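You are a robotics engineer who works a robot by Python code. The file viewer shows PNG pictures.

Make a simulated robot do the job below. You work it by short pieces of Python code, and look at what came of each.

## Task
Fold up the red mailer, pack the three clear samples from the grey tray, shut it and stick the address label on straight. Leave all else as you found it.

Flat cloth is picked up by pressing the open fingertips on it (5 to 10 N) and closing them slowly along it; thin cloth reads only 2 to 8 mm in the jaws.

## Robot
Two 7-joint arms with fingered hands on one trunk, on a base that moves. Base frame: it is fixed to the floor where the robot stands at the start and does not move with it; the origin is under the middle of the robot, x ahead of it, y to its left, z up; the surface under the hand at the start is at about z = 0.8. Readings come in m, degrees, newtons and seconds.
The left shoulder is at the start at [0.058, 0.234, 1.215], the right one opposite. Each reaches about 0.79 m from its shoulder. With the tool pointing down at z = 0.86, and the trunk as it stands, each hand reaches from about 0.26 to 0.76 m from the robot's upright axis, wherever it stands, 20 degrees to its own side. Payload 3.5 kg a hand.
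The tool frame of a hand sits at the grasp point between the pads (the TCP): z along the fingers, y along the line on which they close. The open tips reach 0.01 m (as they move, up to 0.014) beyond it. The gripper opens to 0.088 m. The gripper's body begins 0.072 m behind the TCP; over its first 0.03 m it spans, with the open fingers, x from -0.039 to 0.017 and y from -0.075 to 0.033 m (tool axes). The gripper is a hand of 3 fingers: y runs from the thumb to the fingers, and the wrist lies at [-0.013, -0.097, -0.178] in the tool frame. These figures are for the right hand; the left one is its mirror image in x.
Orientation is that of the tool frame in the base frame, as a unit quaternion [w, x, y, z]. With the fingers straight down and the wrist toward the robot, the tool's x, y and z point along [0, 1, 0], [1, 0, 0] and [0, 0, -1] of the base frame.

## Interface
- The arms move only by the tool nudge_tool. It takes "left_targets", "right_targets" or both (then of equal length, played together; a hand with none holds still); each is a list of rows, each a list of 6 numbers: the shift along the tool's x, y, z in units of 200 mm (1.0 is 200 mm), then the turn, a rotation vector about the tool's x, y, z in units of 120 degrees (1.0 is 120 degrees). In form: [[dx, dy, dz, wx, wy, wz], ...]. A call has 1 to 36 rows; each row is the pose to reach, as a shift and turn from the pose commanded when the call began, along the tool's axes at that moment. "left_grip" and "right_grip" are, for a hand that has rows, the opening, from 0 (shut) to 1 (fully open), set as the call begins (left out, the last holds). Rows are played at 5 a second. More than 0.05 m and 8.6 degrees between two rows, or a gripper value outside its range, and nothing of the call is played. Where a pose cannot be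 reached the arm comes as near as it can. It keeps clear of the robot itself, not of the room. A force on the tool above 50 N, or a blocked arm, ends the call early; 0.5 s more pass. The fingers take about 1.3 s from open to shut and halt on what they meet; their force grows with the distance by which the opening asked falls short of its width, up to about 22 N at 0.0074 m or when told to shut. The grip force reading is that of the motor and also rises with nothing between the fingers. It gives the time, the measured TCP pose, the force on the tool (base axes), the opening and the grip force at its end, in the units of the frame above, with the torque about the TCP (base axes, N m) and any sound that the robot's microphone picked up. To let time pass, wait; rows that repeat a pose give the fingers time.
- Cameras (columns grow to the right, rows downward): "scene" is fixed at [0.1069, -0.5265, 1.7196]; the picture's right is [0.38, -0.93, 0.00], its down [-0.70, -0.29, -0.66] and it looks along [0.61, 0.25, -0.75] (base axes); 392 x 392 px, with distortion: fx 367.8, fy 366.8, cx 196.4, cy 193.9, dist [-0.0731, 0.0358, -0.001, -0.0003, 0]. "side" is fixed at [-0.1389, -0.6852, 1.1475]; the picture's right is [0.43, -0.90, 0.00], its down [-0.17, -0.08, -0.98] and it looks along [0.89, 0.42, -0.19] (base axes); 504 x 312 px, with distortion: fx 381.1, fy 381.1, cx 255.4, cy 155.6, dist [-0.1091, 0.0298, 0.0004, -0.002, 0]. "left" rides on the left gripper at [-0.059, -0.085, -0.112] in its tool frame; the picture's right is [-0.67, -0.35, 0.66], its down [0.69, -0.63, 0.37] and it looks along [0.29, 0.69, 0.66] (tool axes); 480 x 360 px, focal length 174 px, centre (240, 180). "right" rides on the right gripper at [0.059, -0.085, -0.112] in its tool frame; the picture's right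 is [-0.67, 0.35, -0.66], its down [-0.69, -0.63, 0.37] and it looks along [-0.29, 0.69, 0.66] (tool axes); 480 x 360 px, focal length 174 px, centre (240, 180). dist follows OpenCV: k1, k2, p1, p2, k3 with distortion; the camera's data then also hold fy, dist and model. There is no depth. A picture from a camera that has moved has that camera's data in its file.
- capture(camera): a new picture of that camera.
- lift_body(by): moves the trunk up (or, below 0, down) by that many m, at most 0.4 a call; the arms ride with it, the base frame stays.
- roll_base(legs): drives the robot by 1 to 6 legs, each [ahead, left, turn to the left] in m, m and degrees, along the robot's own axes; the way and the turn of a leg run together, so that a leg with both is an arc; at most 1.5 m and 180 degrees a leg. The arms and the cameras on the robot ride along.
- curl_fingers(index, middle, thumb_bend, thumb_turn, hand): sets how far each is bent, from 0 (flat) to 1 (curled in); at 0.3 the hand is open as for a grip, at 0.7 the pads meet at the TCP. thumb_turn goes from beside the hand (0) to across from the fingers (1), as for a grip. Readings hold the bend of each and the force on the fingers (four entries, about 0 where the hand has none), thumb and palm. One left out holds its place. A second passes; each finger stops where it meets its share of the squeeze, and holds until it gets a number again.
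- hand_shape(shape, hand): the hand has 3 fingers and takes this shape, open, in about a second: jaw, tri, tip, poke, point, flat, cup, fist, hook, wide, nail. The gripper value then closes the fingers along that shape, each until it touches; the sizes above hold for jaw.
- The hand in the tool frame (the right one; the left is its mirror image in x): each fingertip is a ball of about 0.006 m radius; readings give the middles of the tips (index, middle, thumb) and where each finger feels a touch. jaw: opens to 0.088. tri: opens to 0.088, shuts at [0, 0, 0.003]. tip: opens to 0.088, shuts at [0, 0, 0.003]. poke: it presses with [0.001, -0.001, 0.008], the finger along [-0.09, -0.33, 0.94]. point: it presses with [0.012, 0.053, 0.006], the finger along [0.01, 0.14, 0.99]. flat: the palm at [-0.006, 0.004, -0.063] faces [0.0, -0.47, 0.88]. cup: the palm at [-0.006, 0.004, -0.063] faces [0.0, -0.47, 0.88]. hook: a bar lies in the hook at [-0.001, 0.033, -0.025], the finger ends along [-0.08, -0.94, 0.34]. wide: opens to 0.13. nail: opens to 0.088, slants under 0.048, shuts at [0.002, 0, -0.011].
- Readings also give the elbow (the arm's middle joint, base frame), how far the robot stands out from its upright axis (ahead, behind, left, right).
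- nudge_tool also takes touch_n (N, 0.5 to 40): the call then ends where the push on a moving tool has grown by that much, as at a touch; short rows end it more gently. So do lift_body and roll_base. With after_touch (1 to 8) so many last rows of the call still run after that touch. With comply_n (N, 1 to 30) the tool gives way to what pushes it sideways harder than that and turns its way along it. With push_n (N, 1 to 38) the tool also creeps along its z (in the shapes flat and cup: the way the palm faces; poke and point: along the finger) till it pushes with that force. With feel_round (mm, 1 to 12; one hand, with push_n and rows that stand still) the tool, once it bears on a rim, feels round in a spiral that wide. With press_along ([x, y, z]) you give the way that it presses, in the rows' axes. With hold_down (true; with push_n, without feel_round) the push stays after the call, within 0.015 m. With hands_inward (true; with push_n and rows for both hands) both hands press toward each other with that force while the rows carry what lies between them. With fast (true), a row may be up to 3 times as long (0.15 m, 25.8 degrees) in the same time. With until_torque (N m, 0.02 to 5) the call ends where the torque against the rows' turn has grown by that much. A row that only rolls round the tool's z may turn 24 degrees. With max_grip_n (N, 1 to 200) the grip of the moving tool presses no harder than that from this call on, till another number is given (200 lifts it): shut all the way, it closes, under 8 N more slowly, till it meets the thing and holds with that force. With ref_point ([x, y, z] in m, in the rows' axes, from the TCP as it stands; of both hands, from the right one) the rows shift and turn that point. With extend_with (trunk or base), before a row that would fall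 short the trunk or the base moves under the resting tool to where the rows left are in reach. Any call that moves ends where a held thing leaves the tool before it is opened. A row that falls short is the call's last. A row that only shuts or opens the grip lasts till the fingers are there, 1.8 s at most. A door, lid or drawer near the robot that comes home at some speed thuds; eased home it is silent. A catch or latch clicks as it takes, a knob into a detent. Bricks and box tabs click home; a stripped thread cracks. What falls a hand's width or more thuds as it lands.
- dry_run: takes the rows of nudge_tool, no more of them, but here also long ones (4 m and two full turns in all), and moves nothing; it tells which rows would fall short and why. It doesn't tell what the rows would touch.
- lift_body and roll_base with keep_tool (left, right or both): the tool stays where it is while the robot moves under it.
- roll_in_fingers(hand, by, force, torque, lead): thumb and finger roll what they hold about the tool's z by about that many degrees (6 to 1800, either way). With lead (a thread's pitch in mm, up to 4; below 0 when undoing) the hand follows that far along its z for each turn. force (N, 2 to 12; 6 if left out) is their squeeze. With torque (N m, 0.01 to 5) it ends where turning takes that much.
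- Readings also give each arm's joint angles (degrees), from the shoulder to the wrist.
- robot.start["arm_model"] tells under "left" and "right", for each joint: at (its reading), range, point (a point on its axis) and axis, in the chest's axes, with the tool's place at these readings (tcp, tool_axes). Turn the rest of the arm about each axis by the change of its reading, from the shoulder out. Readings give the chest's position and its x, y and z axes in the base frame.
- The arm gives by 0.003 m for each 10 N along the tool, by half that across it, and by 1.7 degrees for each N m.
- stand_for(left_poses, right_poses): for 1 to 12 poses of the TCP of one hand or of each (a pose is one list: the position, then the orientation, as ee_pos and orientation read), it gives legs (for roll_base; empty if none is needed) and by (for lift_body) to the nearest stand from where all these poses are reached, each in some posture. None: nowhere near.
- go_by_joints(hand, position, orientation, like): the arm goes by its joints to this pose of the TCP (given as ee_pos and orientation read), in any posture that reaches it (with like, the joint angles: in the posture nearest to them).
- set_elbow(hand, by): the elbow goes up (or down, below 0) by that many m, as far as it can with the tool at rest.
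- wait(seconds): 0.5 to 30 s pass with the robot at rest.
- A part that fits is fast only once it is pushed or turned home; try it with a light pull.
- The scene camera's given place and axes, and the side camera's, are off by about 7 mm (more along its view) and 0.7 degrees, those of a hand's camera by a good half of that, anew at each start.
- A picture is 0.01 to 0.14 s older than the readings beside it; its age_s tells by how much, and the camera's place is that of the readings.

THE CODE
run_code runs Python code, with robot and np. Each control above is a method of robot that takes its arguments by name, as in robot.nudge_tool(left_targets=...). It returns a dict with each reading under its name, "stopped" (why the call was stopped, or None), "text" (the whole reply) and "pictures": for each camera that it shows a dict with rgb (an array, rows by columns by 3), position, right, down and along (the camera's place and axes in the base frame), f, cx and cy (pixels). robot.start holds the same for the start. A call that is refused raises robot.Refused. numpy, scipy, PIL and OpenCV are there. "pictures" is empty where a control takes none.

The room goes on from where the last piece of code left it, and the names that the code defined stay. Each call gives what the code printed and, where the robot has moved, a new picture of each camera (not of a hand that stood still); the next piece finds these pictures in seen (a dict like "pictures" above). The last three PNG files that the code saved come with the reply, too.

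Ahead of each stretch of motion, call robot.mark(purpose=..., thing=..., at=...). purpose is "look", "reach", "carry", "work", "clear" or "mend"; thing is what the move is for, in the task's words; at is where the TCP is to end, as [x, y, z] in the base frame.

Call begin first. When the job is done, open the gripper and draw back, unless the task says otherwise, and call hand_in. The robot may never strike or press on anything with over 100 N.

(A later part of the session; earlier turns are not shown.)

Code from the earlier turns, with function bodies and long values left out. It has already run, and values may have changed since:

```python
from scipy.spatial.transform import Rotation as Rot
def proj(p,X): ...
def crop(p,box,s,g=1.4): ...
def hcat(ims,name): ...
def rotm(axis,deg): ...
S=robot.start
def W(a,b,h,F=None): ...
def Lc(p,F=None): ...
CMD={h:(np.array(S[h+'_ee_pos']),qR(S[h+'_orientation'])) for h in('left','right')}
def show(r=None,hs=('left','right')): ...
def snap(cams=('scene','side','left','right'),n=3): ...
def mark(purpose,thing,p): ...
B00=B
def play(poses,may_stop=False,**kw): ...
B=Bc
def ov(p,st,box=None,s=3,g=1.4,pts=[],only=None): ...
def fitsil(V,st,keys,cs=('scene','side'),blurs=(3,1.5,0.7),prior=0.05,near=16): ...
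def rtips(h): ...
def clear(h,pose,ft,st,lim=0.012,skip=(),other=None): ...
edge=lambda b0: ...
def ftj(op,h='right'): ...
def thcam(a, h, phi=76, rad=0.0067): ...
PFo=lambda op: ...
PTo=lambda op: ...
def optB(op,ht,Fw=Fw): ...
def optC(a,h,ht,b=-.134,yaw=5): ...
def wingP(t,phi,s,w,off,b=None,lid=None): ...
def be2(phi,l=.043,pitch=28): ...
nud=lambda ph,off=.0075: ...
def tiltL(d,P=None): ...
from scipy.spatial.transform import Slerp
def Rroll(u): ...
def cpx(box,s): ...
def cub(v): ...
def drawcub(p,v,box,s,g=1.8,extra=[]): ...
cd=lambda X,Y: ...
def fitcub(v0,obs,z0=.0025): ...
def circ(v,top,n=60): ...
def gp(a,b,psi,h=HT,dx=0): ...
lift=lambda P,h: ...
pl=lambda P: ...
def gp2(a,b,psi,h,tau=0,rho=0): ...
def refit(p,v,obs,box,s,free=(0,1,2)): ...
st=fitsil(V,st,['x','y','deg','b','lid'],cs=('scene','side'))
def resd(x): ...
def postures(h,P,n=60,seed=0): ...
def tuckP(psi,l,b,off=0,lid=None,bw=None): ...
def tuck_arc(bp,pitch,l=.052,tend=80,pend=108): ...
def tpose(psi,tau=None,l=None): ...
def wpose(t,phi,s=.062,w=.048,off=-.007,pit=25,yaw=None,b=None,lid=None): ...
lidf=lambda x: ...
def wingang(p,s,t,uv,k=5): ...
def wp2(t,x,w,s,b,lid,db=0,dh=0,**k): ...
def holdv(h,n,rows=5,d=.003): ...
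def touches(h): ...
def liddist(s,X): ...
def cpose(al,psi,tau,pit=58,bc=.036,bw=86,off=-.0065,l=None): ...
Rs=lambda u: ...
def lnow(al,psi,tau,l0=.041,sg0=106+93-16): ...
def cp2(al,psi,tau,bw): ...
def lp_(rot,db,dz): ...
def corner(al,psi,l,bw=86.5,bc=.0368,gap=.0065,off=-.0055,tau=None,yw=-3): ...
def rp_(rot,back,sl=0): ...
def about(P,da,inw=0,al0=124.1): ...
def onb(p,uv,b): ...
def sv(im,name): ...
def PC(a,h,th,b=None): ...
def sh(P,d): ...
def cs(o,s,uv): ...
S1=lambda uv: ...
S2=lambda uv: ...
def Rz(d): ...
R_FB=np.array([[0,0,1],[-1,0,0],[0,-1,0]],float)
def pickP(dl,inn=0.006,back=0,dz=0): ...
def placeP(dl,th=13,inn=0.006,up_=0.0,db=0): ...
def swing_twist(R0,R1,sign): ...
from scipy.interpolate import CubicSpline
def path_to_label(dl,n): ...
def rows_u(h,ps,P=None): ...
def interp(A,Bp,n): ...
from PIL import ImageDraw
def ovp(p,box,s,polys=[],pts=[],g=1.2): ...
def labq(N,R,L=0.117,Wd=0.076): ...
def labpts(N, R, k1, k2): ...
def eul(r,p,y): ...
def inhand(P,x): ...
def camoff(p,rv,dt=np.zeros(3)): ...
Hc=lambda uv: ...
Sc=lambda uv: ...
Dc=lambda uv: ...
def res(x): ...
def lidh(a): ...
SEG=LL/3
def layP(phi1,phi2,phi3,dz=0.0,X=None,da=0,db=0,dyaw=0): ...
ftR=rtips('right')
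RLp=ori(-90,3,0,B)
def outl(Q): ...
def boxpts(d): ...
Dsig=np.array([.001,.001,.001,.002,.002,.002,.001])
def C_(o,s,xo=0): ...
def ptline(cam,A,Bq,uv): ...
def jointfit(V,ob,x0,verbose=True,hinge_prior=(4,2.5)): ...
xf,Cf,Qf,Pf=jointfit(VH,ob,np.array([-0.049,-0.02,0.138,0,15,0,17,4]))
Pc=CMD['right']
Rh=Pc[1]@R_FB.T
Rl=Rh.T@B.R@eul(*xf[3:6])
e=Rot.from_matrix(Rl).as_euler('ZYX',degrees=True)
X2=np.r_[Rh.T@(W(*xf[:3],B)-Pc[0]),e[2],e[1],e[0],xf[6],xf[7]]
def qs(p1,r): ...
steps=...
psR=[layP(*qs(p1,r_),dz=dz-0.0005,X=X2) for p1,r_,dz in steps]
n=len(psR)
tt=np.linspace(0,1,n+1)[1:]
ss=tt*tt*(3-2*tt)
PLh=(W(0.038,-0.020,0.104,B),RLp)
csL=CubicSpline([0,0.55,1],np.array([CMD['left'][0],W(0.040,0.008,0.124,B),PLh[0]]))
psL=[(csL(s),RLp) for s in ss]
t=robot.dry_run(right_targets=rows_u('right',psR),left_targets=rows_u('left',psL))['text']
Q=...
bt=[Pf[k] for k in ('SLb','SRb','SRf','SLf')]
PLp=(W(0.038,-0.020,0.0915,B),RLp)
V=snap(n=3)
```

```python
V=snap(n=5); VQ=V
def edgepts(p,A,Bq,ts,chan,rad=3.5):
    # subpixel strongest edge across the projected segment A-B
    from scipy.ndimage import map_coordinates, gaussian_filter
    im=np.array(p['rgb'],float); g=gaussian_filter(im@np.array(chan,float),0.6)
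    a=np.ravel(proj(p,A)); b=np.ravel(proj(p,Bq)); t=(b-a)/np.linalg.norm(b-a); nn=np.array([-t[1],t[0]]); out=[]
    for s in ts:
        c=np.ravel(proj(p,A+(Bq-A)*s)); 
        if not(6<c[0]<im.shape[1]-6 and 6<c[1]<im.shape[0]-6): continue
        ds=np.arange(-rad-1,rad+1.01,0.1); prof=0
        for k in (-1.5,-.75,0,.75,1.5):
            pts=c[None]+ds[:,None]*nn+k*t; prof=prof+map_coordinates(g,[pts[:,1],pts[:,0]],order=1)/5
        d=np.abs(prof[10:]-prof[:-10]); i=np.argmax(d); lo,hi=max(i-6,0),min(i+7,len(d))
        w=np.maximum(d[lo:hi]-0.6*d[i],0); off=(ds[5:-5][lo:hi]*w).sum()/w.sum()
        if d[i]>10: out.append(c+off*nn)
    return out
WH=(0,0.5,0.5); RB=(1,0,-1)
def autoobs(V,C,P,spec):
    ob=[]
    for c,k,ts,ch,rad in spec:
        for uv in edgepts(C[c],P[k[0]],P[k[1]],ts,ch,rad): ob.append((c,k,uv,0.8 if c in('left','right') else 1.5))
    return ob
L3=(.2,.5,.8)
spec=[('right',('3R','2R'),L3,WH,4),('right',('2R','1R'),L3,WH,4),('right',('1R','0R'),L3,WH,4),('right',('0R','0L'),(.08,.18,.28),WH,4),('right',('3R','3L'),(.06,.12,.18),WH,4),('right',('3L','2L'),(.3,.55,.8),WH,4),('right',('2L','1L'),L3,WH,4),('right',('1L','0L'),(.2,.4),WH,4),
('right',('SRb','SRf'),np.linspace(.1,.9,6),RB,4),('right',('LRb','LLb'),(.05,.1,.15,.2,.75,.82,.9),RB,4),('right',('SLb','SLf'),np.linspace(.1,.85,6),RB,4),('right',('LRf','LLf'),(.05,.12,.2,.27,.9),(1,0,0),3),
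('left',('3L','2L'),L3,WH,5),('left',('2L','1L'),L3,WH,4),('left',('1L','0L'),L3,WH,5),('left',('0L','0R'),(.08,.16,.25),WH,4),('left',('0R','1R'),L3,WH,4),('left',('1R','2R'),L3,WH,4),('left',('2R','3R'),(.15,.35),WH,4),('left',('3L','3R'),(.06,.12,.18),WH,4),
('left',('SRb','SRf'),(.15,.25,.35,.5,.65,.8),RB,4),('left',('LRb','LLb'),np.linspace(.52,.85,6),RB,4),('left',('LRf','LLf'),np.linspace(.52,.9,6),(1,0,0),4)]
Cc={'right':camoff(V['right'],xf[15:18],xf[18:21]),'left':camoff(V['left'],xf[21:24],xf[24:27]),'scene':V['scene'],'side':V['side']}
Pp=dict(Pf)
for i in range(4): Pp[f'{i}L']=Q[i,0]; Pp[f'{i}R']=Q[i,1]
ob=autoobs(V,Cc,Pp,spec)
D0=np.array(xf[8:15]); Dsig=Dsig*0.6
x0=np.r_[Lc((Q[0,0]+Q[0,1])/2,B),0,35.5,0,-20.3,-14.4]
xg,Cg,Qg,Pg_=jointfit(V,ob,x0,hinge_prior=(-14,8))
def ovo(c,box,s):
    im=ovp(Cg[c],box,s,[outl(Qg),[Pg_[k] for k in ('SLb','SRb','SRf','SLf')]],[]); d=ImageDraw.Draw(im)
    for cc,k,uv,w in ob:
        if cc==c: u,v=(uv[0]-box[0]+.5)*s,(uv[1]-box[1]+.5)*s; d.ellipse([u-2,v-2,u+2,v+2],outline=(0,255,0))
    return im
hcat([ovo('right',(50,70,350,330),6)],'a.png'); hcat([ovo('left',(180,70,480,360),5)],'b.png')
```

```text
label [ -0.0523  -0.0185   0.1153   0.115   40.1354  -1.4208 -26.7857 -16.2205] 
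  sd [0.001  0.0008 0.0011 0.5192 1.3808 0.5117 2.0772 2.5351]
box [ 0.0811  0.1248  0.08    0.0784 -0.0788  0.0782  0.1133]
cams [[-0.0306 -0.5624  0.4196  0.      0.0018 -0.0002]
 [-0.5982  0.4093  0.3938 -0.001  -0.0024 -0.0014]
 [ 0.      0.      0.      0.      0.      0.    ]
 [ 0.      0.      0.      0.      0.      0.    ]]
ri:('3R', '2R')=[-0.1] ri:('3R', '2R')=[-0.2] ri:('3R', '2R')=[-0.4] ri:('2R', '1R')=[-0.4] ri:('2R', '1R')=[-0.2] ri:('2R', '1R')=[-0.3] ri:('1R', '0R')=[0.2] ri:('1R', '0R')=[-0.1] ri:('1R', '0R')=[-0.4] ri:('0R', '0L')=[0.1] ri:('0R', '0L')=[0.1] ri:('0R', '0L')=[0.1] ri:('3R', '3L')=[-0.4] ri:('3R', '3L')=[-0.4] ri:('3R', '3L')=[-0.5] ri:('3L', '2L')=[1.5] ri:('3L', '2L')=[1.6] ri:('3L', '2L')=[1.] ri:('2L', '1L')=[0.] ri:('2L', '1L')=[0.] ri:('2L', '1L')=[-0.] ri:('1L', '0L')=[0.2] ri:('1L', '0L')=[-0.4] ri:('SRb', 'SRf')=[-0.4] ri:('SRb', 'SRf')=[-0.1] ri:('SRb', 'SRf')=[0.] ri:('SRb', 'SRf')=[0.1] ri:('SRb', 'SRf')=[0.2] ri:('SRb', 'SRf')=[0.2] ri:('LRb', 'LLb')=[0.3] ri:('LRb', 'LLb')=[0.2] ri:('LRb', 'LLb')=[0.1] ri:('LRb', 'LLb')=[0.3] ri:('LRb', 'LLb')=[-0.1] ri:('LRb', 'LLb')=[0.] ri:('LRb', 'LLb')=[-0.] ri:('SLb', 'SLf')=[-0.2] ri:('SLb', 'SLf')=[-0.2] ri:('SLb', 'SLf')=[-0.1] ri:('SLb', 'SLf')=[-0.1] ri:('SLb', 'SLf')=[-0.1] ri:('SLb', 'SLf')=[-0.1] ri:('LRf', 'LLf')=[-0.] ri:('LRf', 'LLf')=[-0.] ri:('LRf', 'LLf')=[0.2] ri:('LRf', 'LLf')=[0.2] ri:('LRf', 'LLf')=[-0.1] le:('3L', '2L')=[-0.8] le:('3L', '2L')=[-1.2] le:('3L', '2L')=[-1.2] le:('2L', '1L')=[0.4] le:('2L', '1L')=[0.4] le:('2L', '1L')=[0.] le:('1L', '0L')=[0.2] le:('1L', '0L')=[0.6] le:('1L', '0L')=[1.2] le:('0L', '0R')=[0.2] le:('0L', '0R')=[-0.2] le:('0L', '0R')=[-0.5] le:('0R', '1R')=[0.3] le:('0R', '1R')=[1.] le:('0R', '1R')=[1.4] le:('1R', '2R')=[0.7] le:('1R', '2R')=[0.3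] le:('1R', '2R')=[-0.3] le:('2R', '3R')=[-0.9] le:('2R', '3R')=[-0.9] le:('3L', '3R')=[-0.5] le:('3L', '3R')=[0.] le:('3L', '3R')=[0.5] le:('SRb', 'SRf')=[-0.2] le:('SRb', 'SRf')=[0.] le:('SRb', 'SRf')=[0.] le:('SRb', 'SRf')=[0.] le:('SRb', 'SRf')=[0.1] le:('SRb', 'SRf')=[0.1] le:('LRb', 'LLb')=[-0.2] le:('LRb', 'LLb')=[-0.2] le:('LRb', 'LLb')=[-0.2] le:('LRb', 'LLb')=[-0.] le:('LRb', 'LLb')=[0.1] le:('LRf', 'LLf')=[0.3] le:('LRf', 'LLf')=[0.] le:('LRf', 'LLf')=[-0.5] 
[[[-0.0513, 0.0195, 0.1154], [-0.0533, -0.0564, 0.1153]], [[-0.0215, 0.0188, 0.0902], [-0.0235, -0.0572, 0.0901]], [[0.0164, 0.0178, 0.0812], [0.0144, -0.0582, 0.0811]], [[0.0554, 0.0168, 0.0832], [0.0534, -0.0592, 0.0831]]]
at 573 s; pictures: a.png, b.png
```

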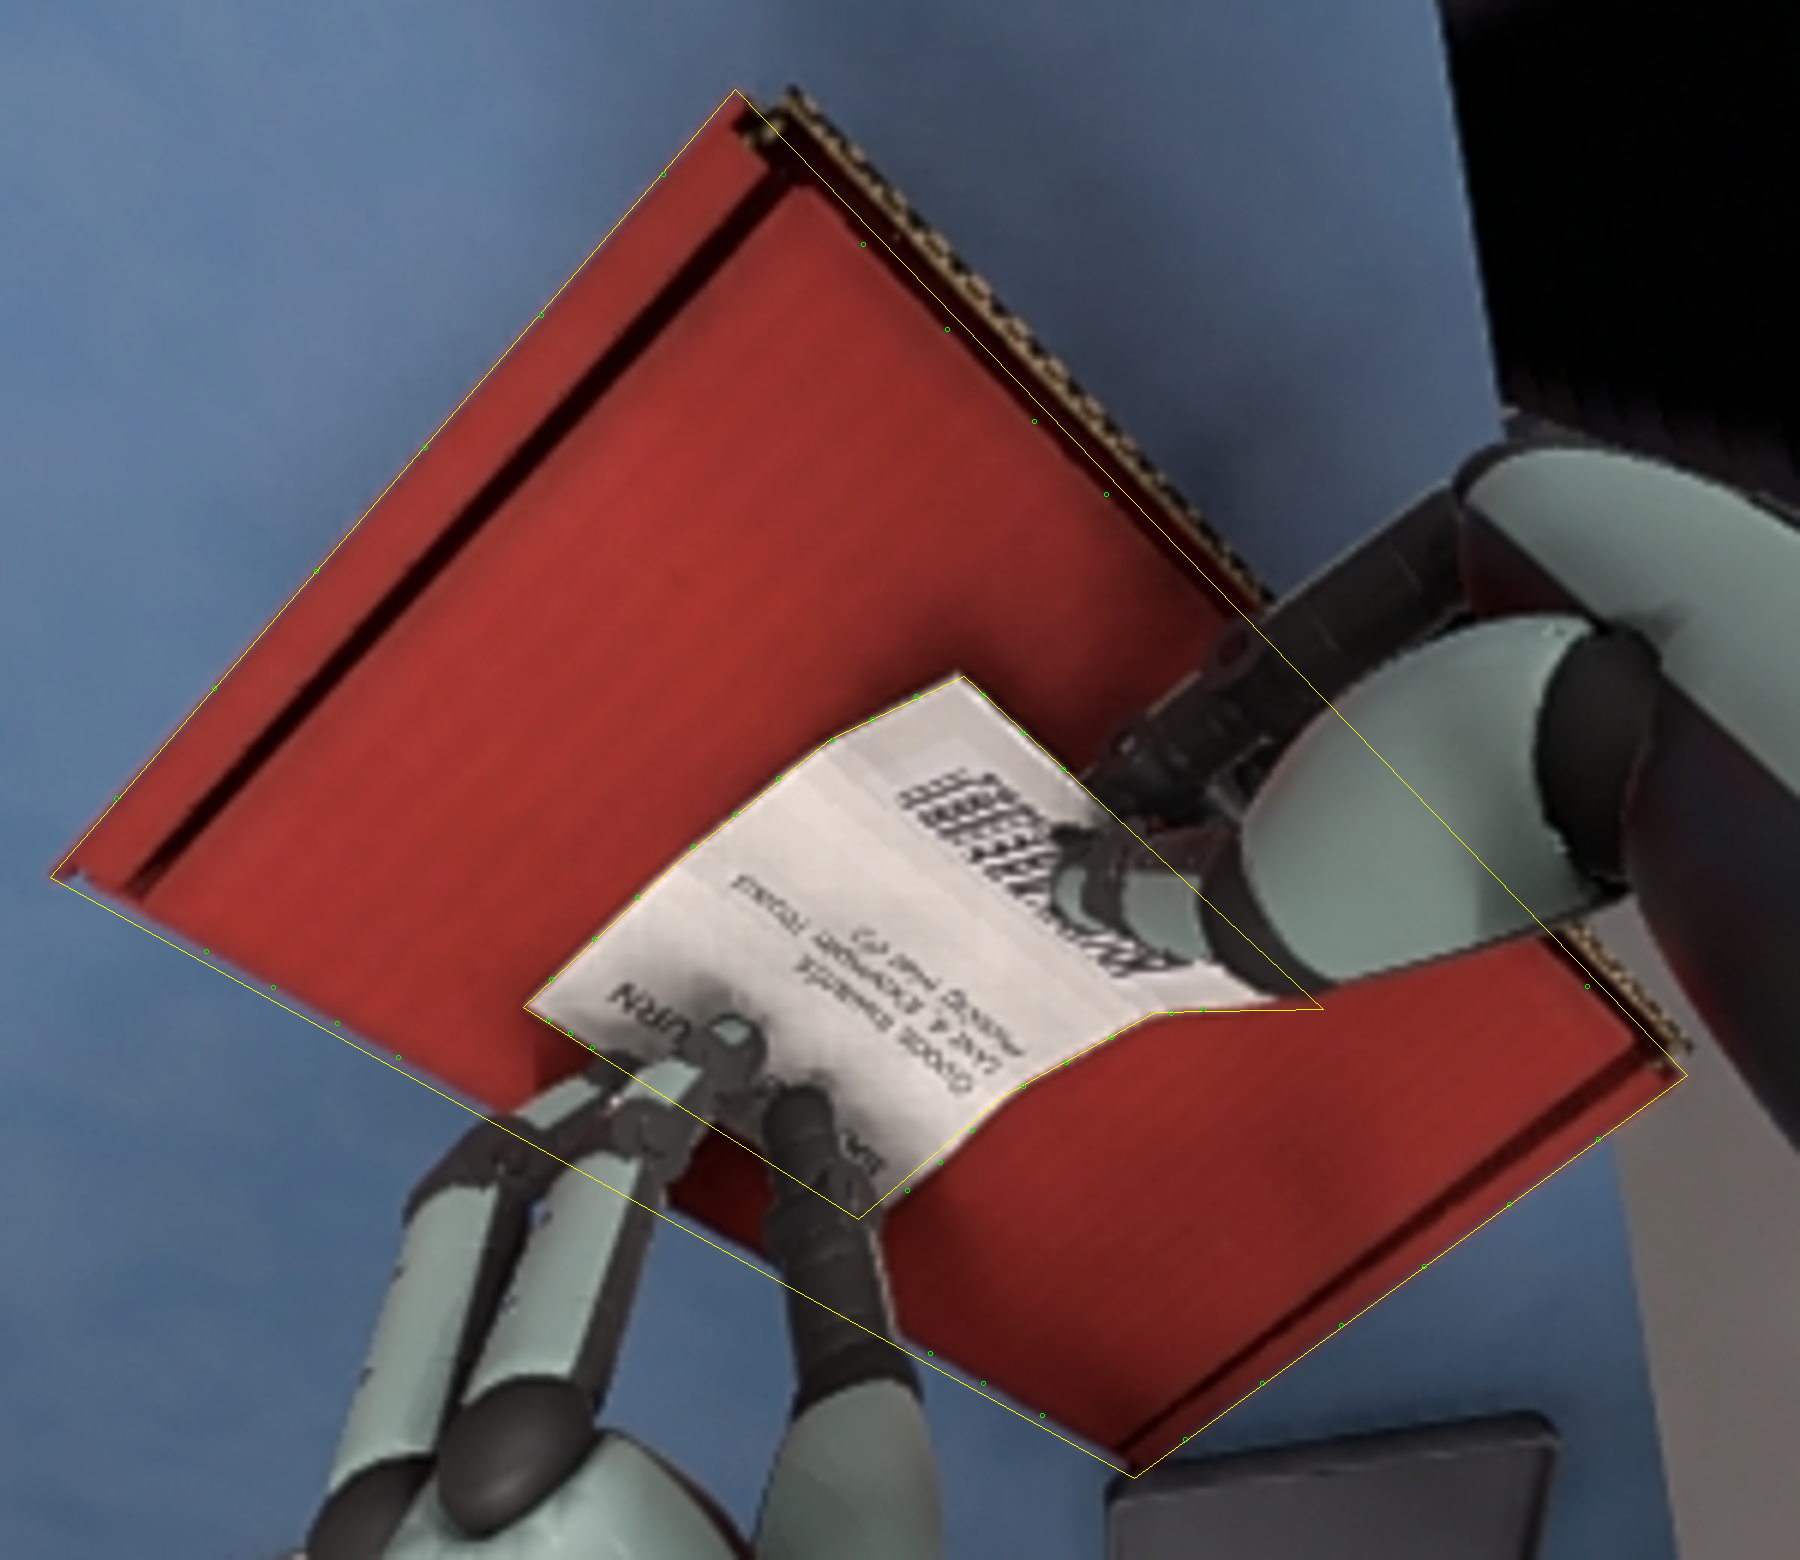

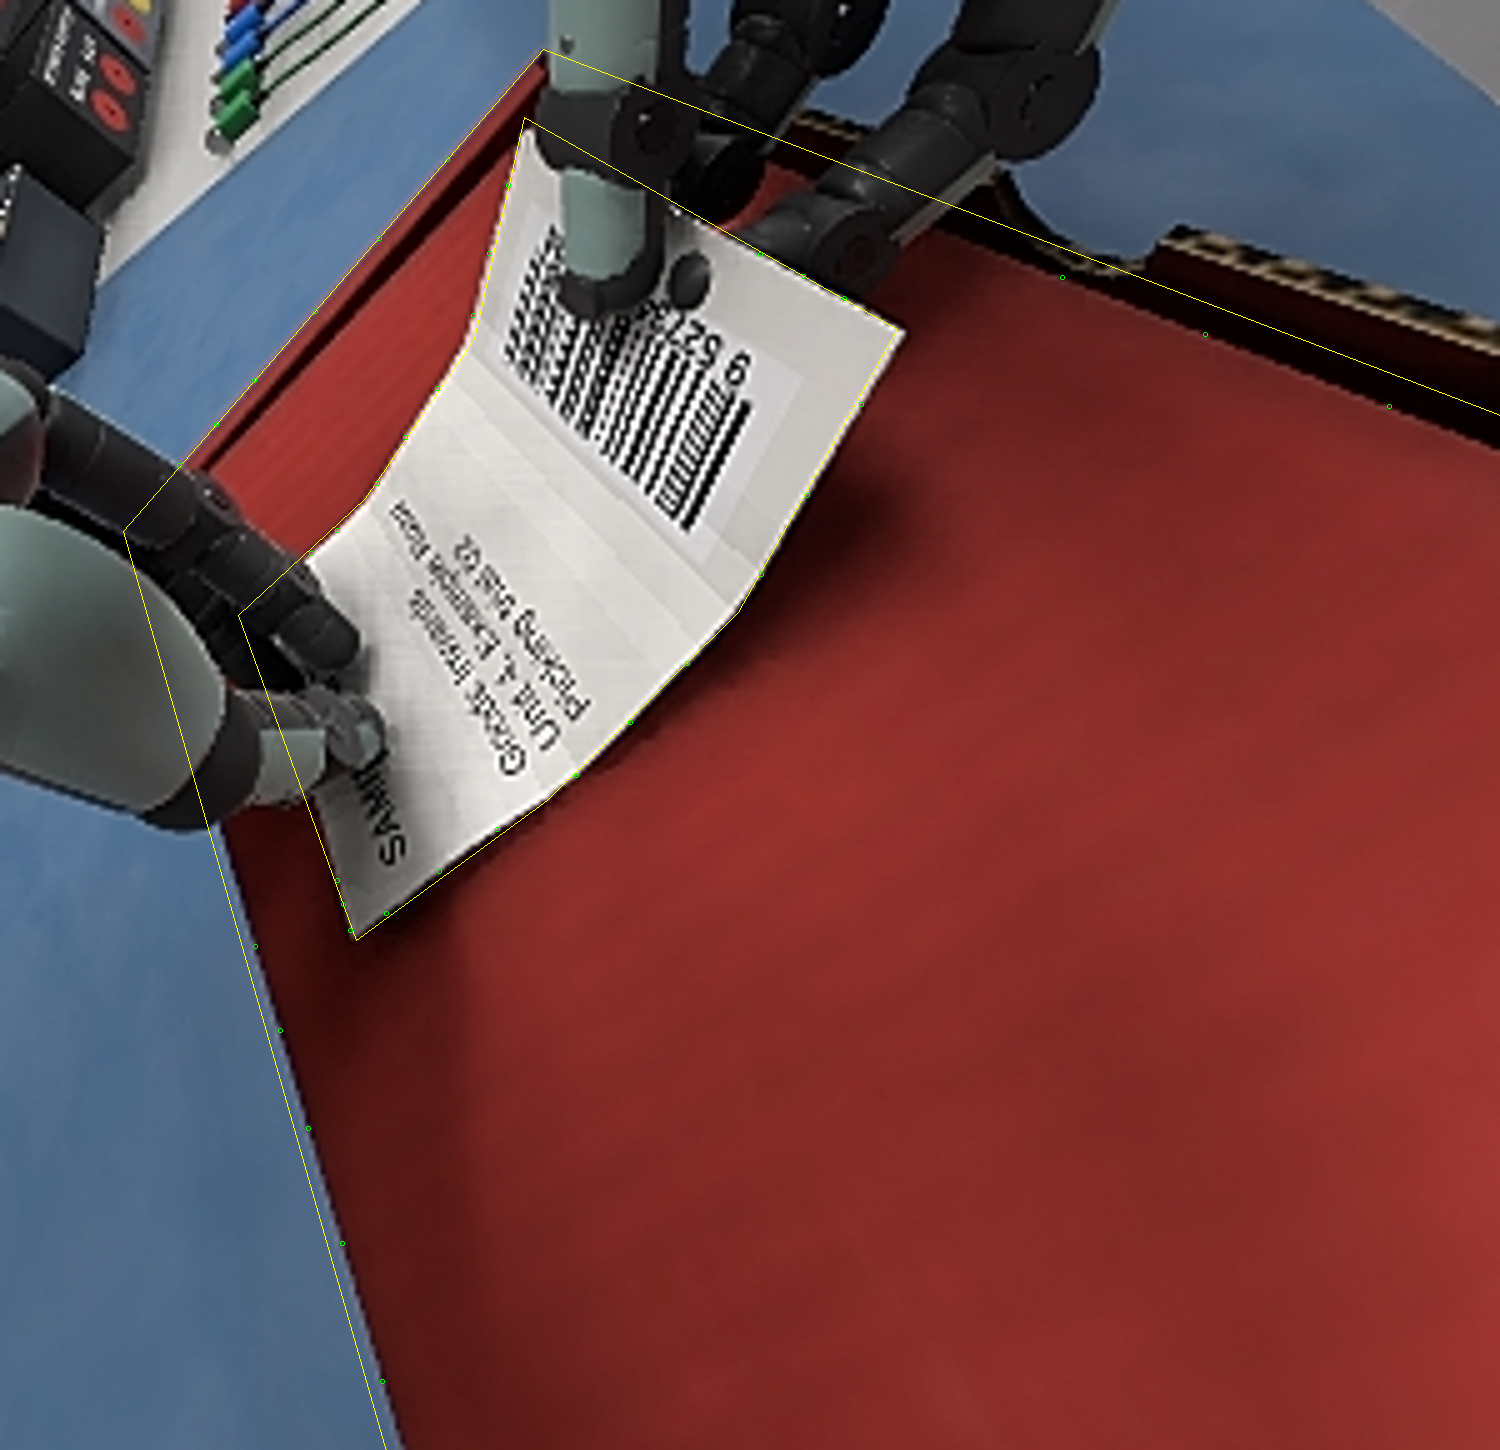

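```python
Pc=CMD['right']; zt=Pc[1][:,2]
stc=dict(st)
for op in (0.0,0.008,0.012):
    print(op,[ (lambda c:(min(c,key=c.get),min(c.values())))(clear('right',sh(Pc,-zt*d+np.array([0,0,0.002])),ftj(op),stc,lim=0.04)) for d in (0,0.005,0.012,0.02)])
rel=[sh(Pc,-zt*d+np.array([0,0,u])) for d,u in ((0.0,0.002),(0.002,0.003),(0.007,0.003),(0.015,0.003),(0.025,0.003),(0.036,0.003))]
Prest=(W(-0.085,-0.235,0.20,B00),Rz(-22)@rotm(np.array([0,1.,0]),22)@R_FB)
csR=CubicSpline([0,0.4,1],np.array([rel[-1][0],W(-0.10,-0.12,0.165,B),Prest[0]])); slR=Slerp([0,1],Rot.from_matrix([rel[-1][1],Prest[1]]))
tt=np.linspace(0,1,12)[1:]; ss=0.5*tt+0.5*tt*tt*(3-2*tt)
away=[(csR(s),slR(s).as_matrix()) for s in ss]
print([np.round(Lc(P[0],B),3).tolist() for P in away])
print(robot.dry_run(right_targets=rows_u('right',rel+away))['text'])
```

```text
0.0 [('index/f', 6), ('index/f', 10), ('indextip/f', 15), ('indextip/f', 20)]
0.008 [('index/f', 5), ('index/f', 9), ('indextip/f', 13), ('indextip/f', 18)]
0.012 [('index/f', 4), ('indextip/f', 7), ('indextip/f', 12), ('indextip/f', 18)]
[[-0.079, -0.038, 0.135], [-0.083, -0.057, 0.142], [-0.089, -0.079, 0.151], [-0.095, -0.104, 0.16], [-0.103, -0.13, 0.168], [-0.112, -0.156, 0.176], [-0.121, -0.18, 0.183], [-0.13, -0.202, 0.189], [-0.139, -0.221, 0.194], [-0.147, -0.237, 0.198], [-0.153, -0.248, 0.2]]
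right hand would fall short: row 15, 16, 17 (row 15: joint 3, 4 at its end (1 is at the shoulder); short by 0.019 m and 3.0 degrees; another posture of the arm reaches the last pose; with extend_with the robot looks for a place from which the rows are in reach)
right fingertips at the last pose, as now bent (base frame): [[0.443, -0.398, 0.999], [0.446, -0.383, 0.998], [0.447, -0.395, 1.006]]
at 573 s; pictures: scene, side
```

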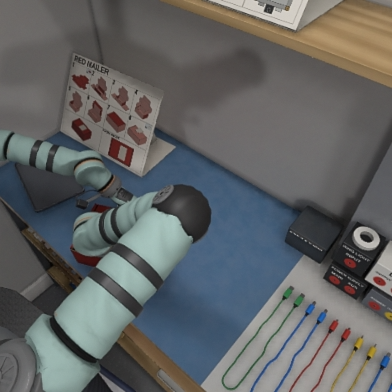

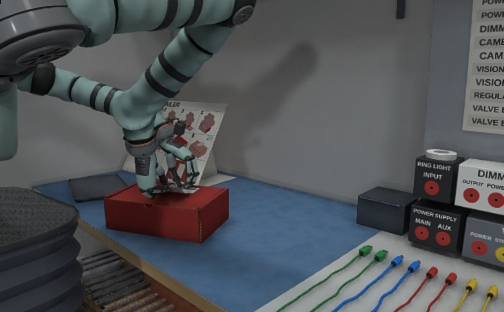

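```python
mark('clear','address label',rel[-1][0])
r=play({'right':rel},right_grip=0.13,max_grip_n=200,may_stop=True)
show()
V=snap(n=4)
hcat([crop(V['right'],(60,80,340,320),6,1.2)],'a.png'); hcat([crop(V['left'],(180,60,440,300),6,1.2)],'b.png'); hcat([crop(V['side'],(95,140,245,250),8,1.4)],'c.png')
```

```text
t 574.4 stopped None
  >> left_still pressing with: 5
  >> left_touch: [-, -, [-0.0032, -0.0117, 0.0104]]
  >> right_touch: [-, [-0.0095, 0.0076, 0.0027], -]
  >> right joints allow a turn about the tool's z of: [170.0, -60.0]
  left [ 0.0379 -0.0201  0.0895] cmd [ 0.0382 -0.0193  0.088 ] F [-1.8 -1.5  6.5] op 0.0059 ff [0.0, 0.0, 0.0, 0.0, 6.1, 0.1] q [77, 39, -85, 85, -97, 38, 153]
  right [-0.0775 -0.0223  0.1295] cmd [-0.0764 -0.0232  0.1291] F [ 0.1 -0.  -0.2] op 0.0103 ff [0.0, 0.5, 0.0, 0.0, 0.0, 0.0] q [109, 36, -115, 126, 72, -58, -54]
at 575 s; pictures: scene, right, side, a.png, b.png, c.png
```

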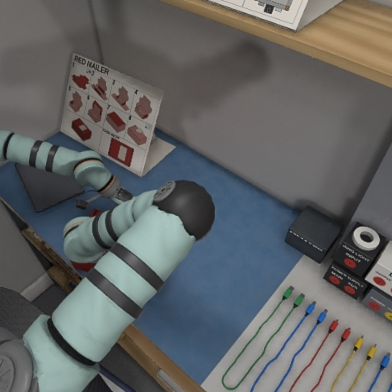

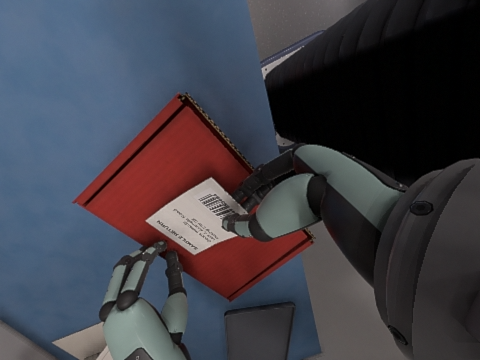

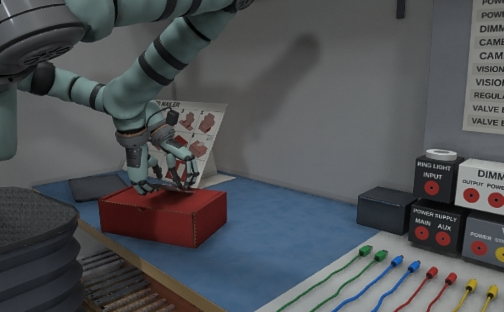

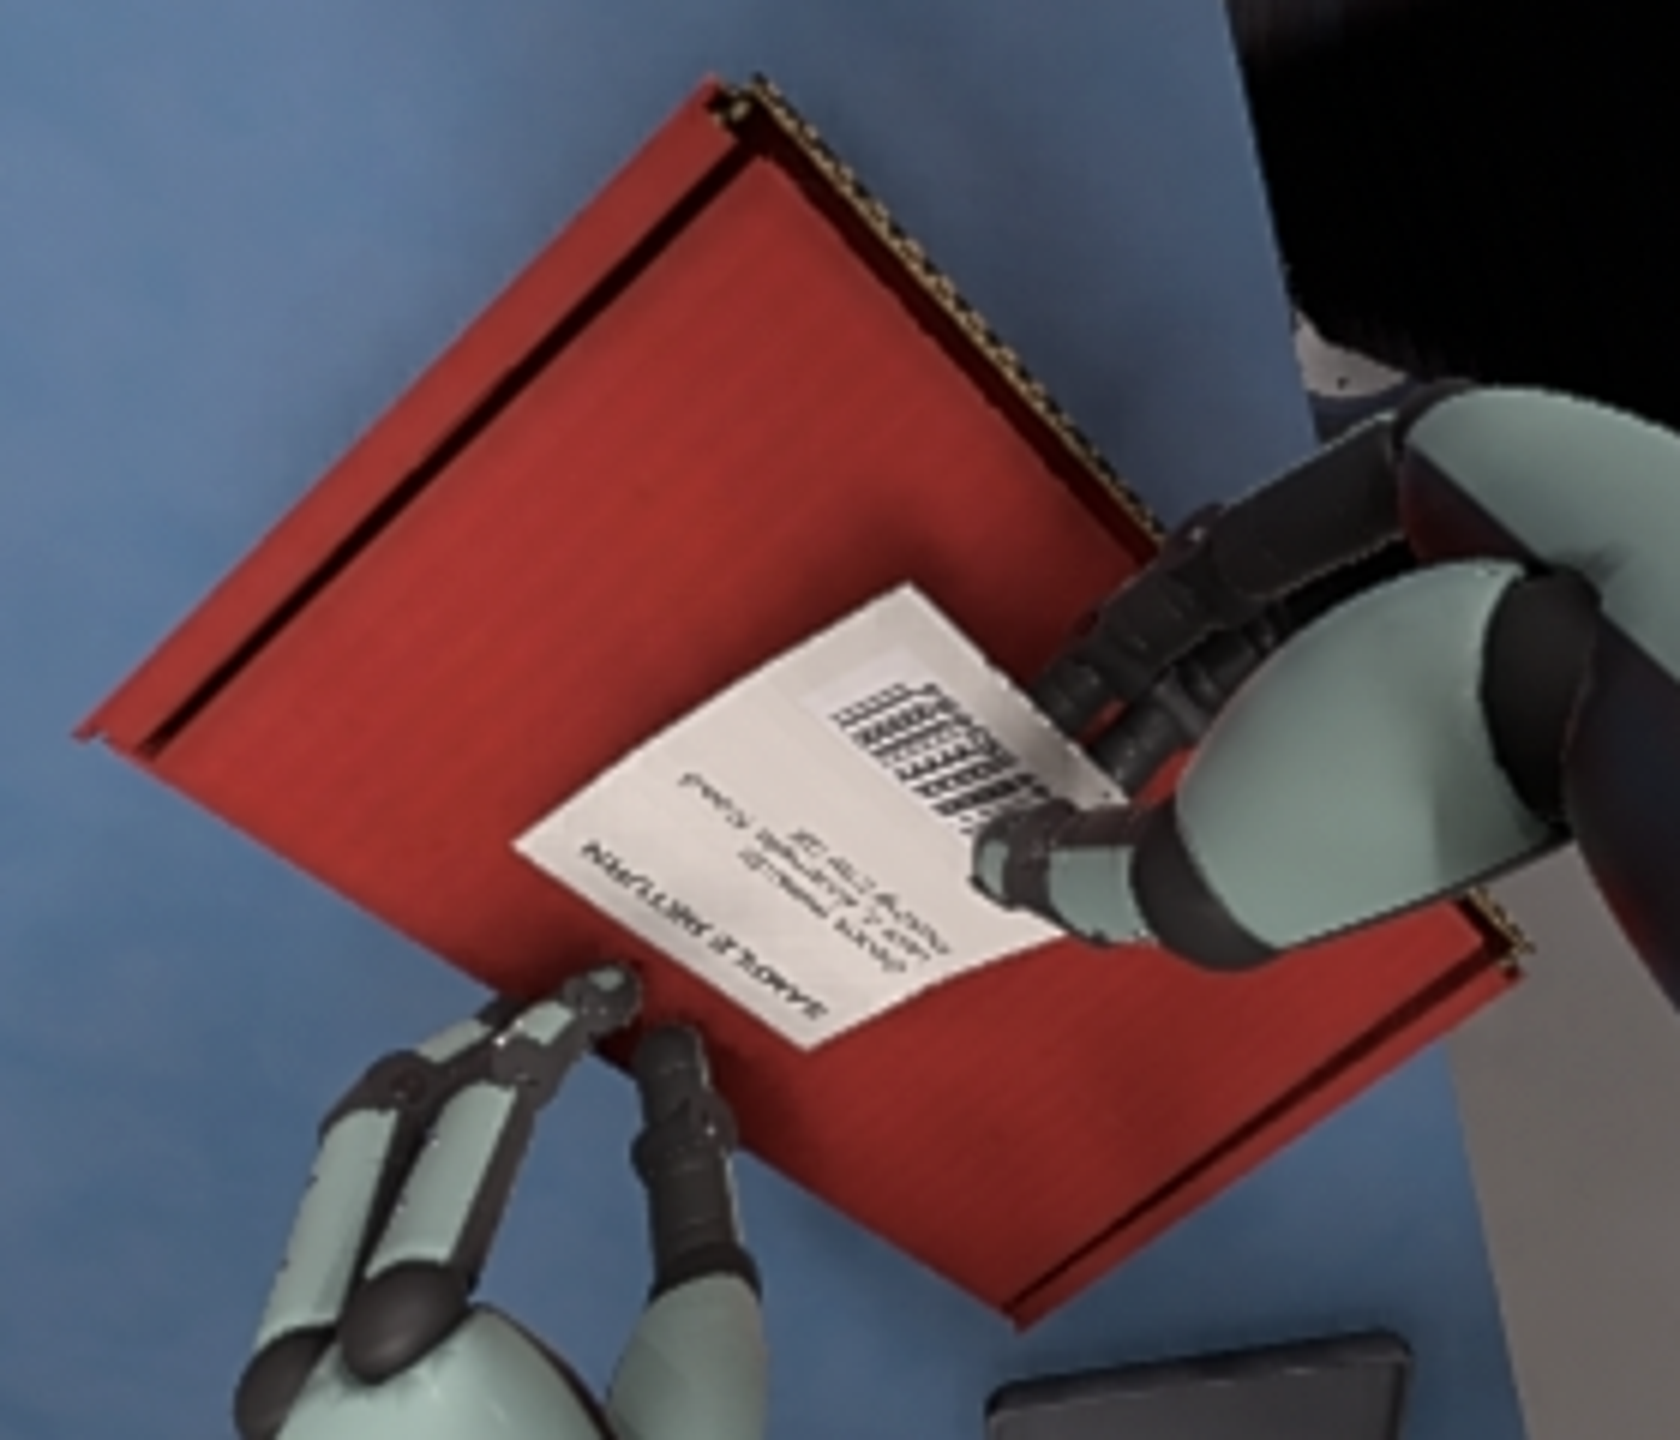

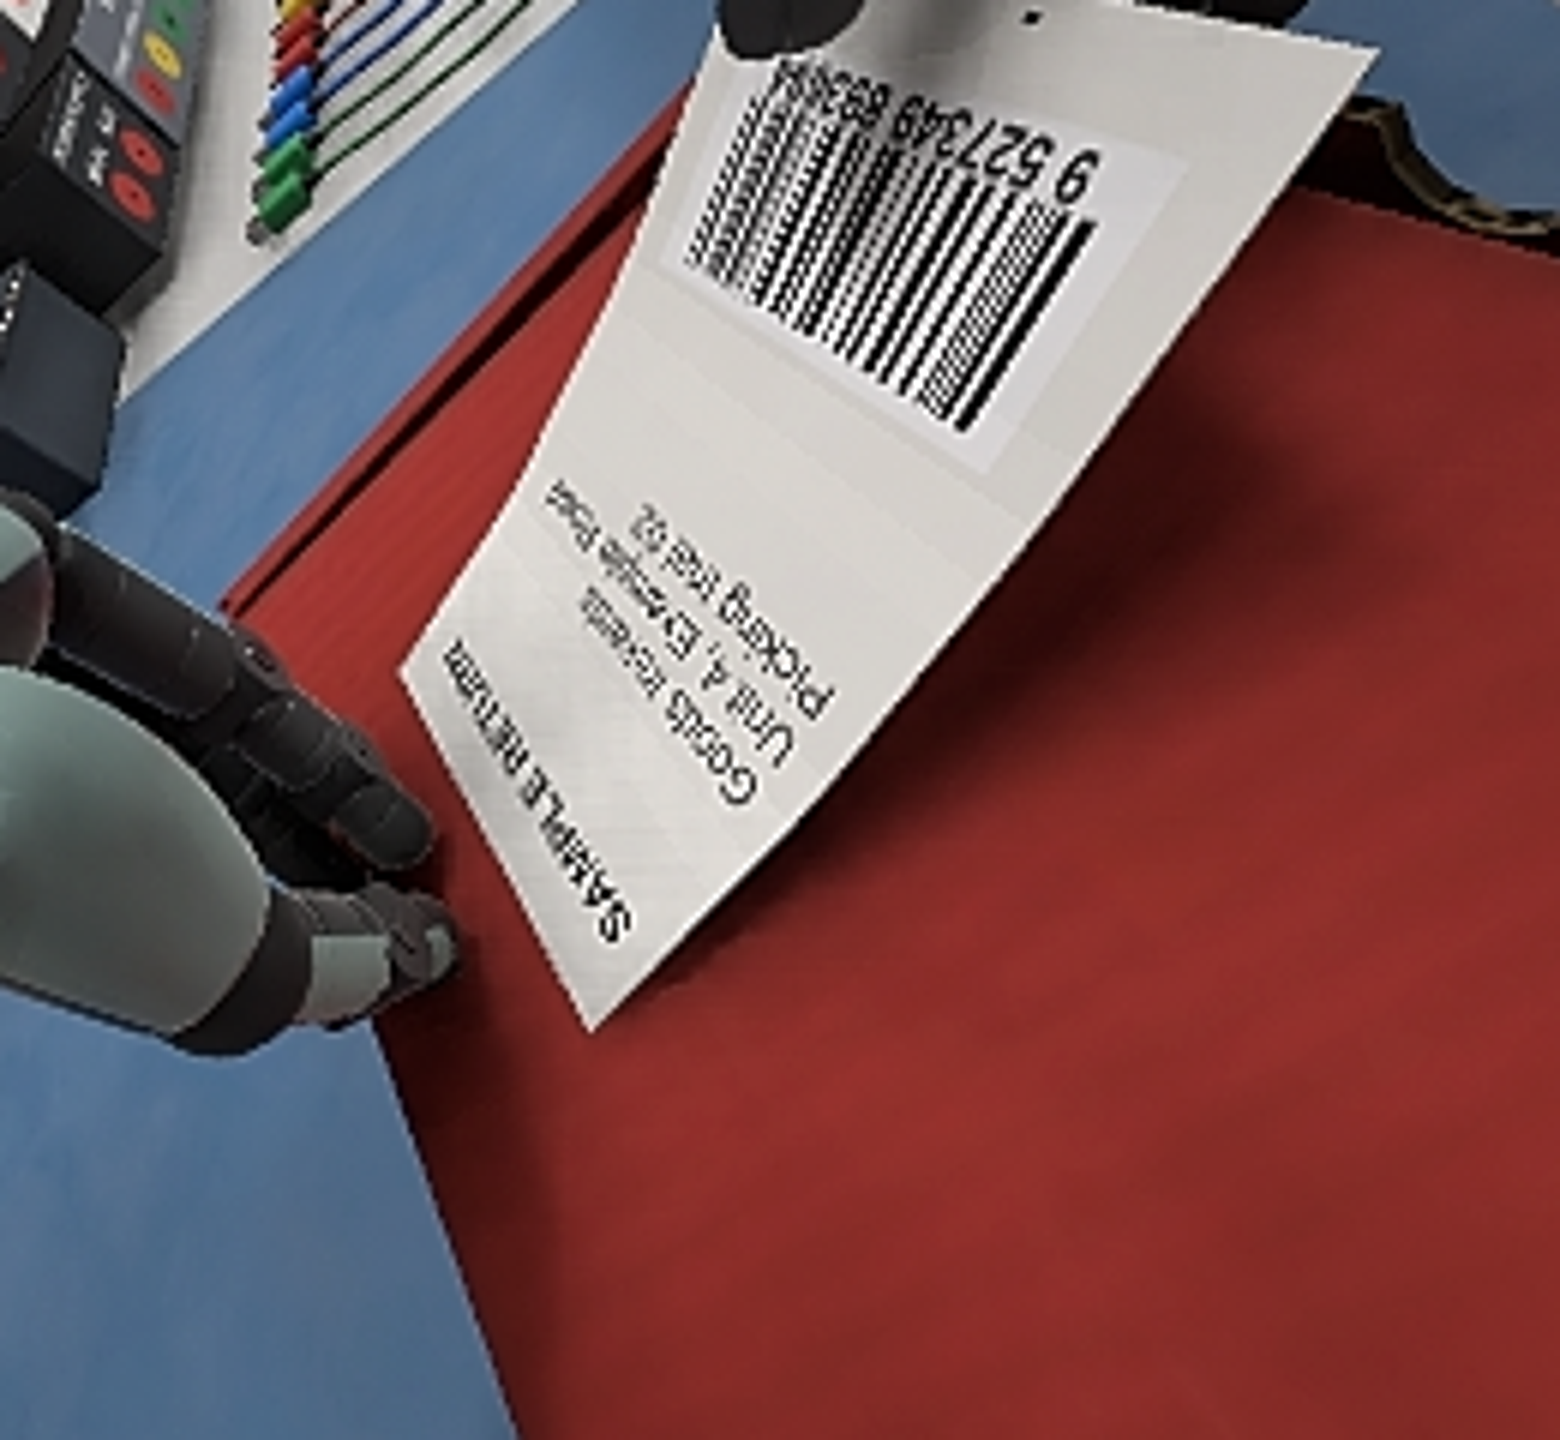

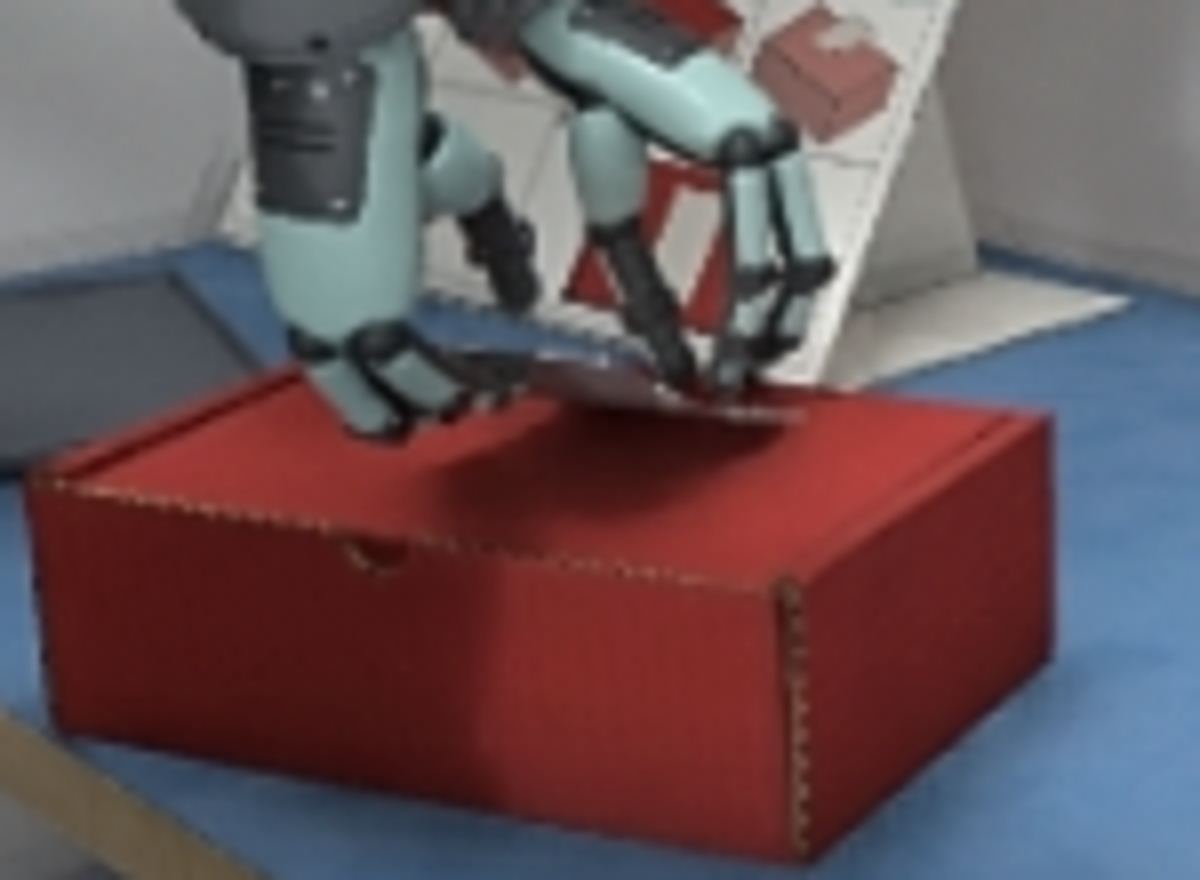

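```python
V=snap(n=5); VM=V
st_old=dict(st); B_old=B
s0=dict(st); s0.update(x=0.545,y=-0.127,deg=4)
s1=fitsil(V,s0,['x','y','deg'],cs=('side',)); s1=s1[0] if isinstance(s1,tuple) else s1
print({k:round(float(s1[k]),4) for k in ('x','y','deg')})
a=ov(V['scene'],s1,(40,160,220,290),5,only=['f','sR','rR','rL','lid']); b=ov(V['side'],s1,(80,130,260,260),5,only=['f','sR','rR','rL','lid']); hcat([a,b],'a.png')
a=ov(camoff(V['right'],xg[15:18],xg[18:21]),s1,(60,80,340,320),3,only=['f','rR','rL','lid']); b=ov(camoff(V['left'],xg[21:24],xg[24:27]),s1,(180,40,480,320),3,only=['f','rR','rL','lid']); hcat([a,b],'b.png')
hcat([crop(V['left'],(260,10,440,130),10,1.3)],'c.png')
print(S['right_touch'],S['right_finger forces'],S['right_fingertips'],S['right_ft_force'],S['right_bend'])
print(r['text'])
```

```text
cost 0.0 {'x': 0.542, 'y': -0.1306, 'deg': 4.5} room [-0.0602  0.0437]
{'x': 0.542, 'y': -0.1306, 'deg': 4.473}
[None, [-0.0095, 0.0076, 0.0027], None] [0.0, 0.5, 0.0, 0.0, 0.0, 0.0] [[0.0057, 0.0125, 0.0043], [-0.0092, 0.0128, 0.0042], [0.0001, -0.0119, 0.0026]] [0.1, 0.0, -0.2] [0.65, 0.64, 0.66, 1.0]
time_s: 574.4
left_ee_pos: [0.6038, -0.1422, 0.8907]
left_orientation: [0.029, 0.997, 0.065, 0.003]
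left_ft_force: [-1.6, -1.7, 6.5]
left_still pressing with: 5
left_ft_torque: [0.04, 0.03, 0.01]
left_opening: 0.0059
left_gripper_force: 0.1
left_shape: jaw
left_bend: [0.67, 0.67, 0.67, 1.0]
left_finger forces: [0.0, 0.0, 0.0, 0.0, 6.1, 0.1]
left_fingertips: [[-0.0053, 0.0095, 0.0046], [0.0089, 0.0086, 0.0032], [0.0002, -0.0088, 0.002]]
left_touch: [-, -, [-0.0032, -0.0117, 0.0104]]
left_joint angles: [77.3, 38.7, -84.7, 85.3, -96.9, 38.0, 153.4]
left_elbow: [0.4958, 0.2185, 1.1568]
right_ee_pos: [0.4896, -0.1588, 0.9307]
right_orientation: [-0.376, 0.645, -0.599, 0.289]
right_ft_force: [0.1, 0.0, -0.2]
right_ft_torque: [0.0, -0.03, -0.01]
right_opening: 0.0103
right_gripper_force: 0.0
right_shape: jaw
right_bend: [0.65, 0.64, 0.66, 1.0]
right_finger forces: [0.0, 0.5, 0.0, 0.0, 0.0, 0.0]
right_fingertips: [[0.0057, 0.0125, 0.0043], [-0.0092, 0.0128, 0.0042], [0.0001, -0.0119, 0.0026]]
right_touch: [-, [-0.0095, 0.0076, 0.0027], -]
right_joint angles: [108.6, 36.0, -115.0, 126.1, 71.9, -57.5, -53.5]
right_elbow: [0.3988, -0.3877, 1.2987]
right joints allow a turn about the tool's z of: [170.0, -60.0]
trunk travel left (down, up): [-0.276, 0.178]
robot x, y, heading: [0.1054, -0.0533, -9.6]
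stands out: [0.546, 0.247, 0.404, 0.35]
chest position: [0.1038, -0.0571, 1.2037]
chest axes: [[0.9823, -0.1667, -0.0854], [0.1673, 0.9859, 0.0001], [0.0842, -0.0143, 0.9963]]
at 575 s; pictures: a.png, b.png, c.png
```

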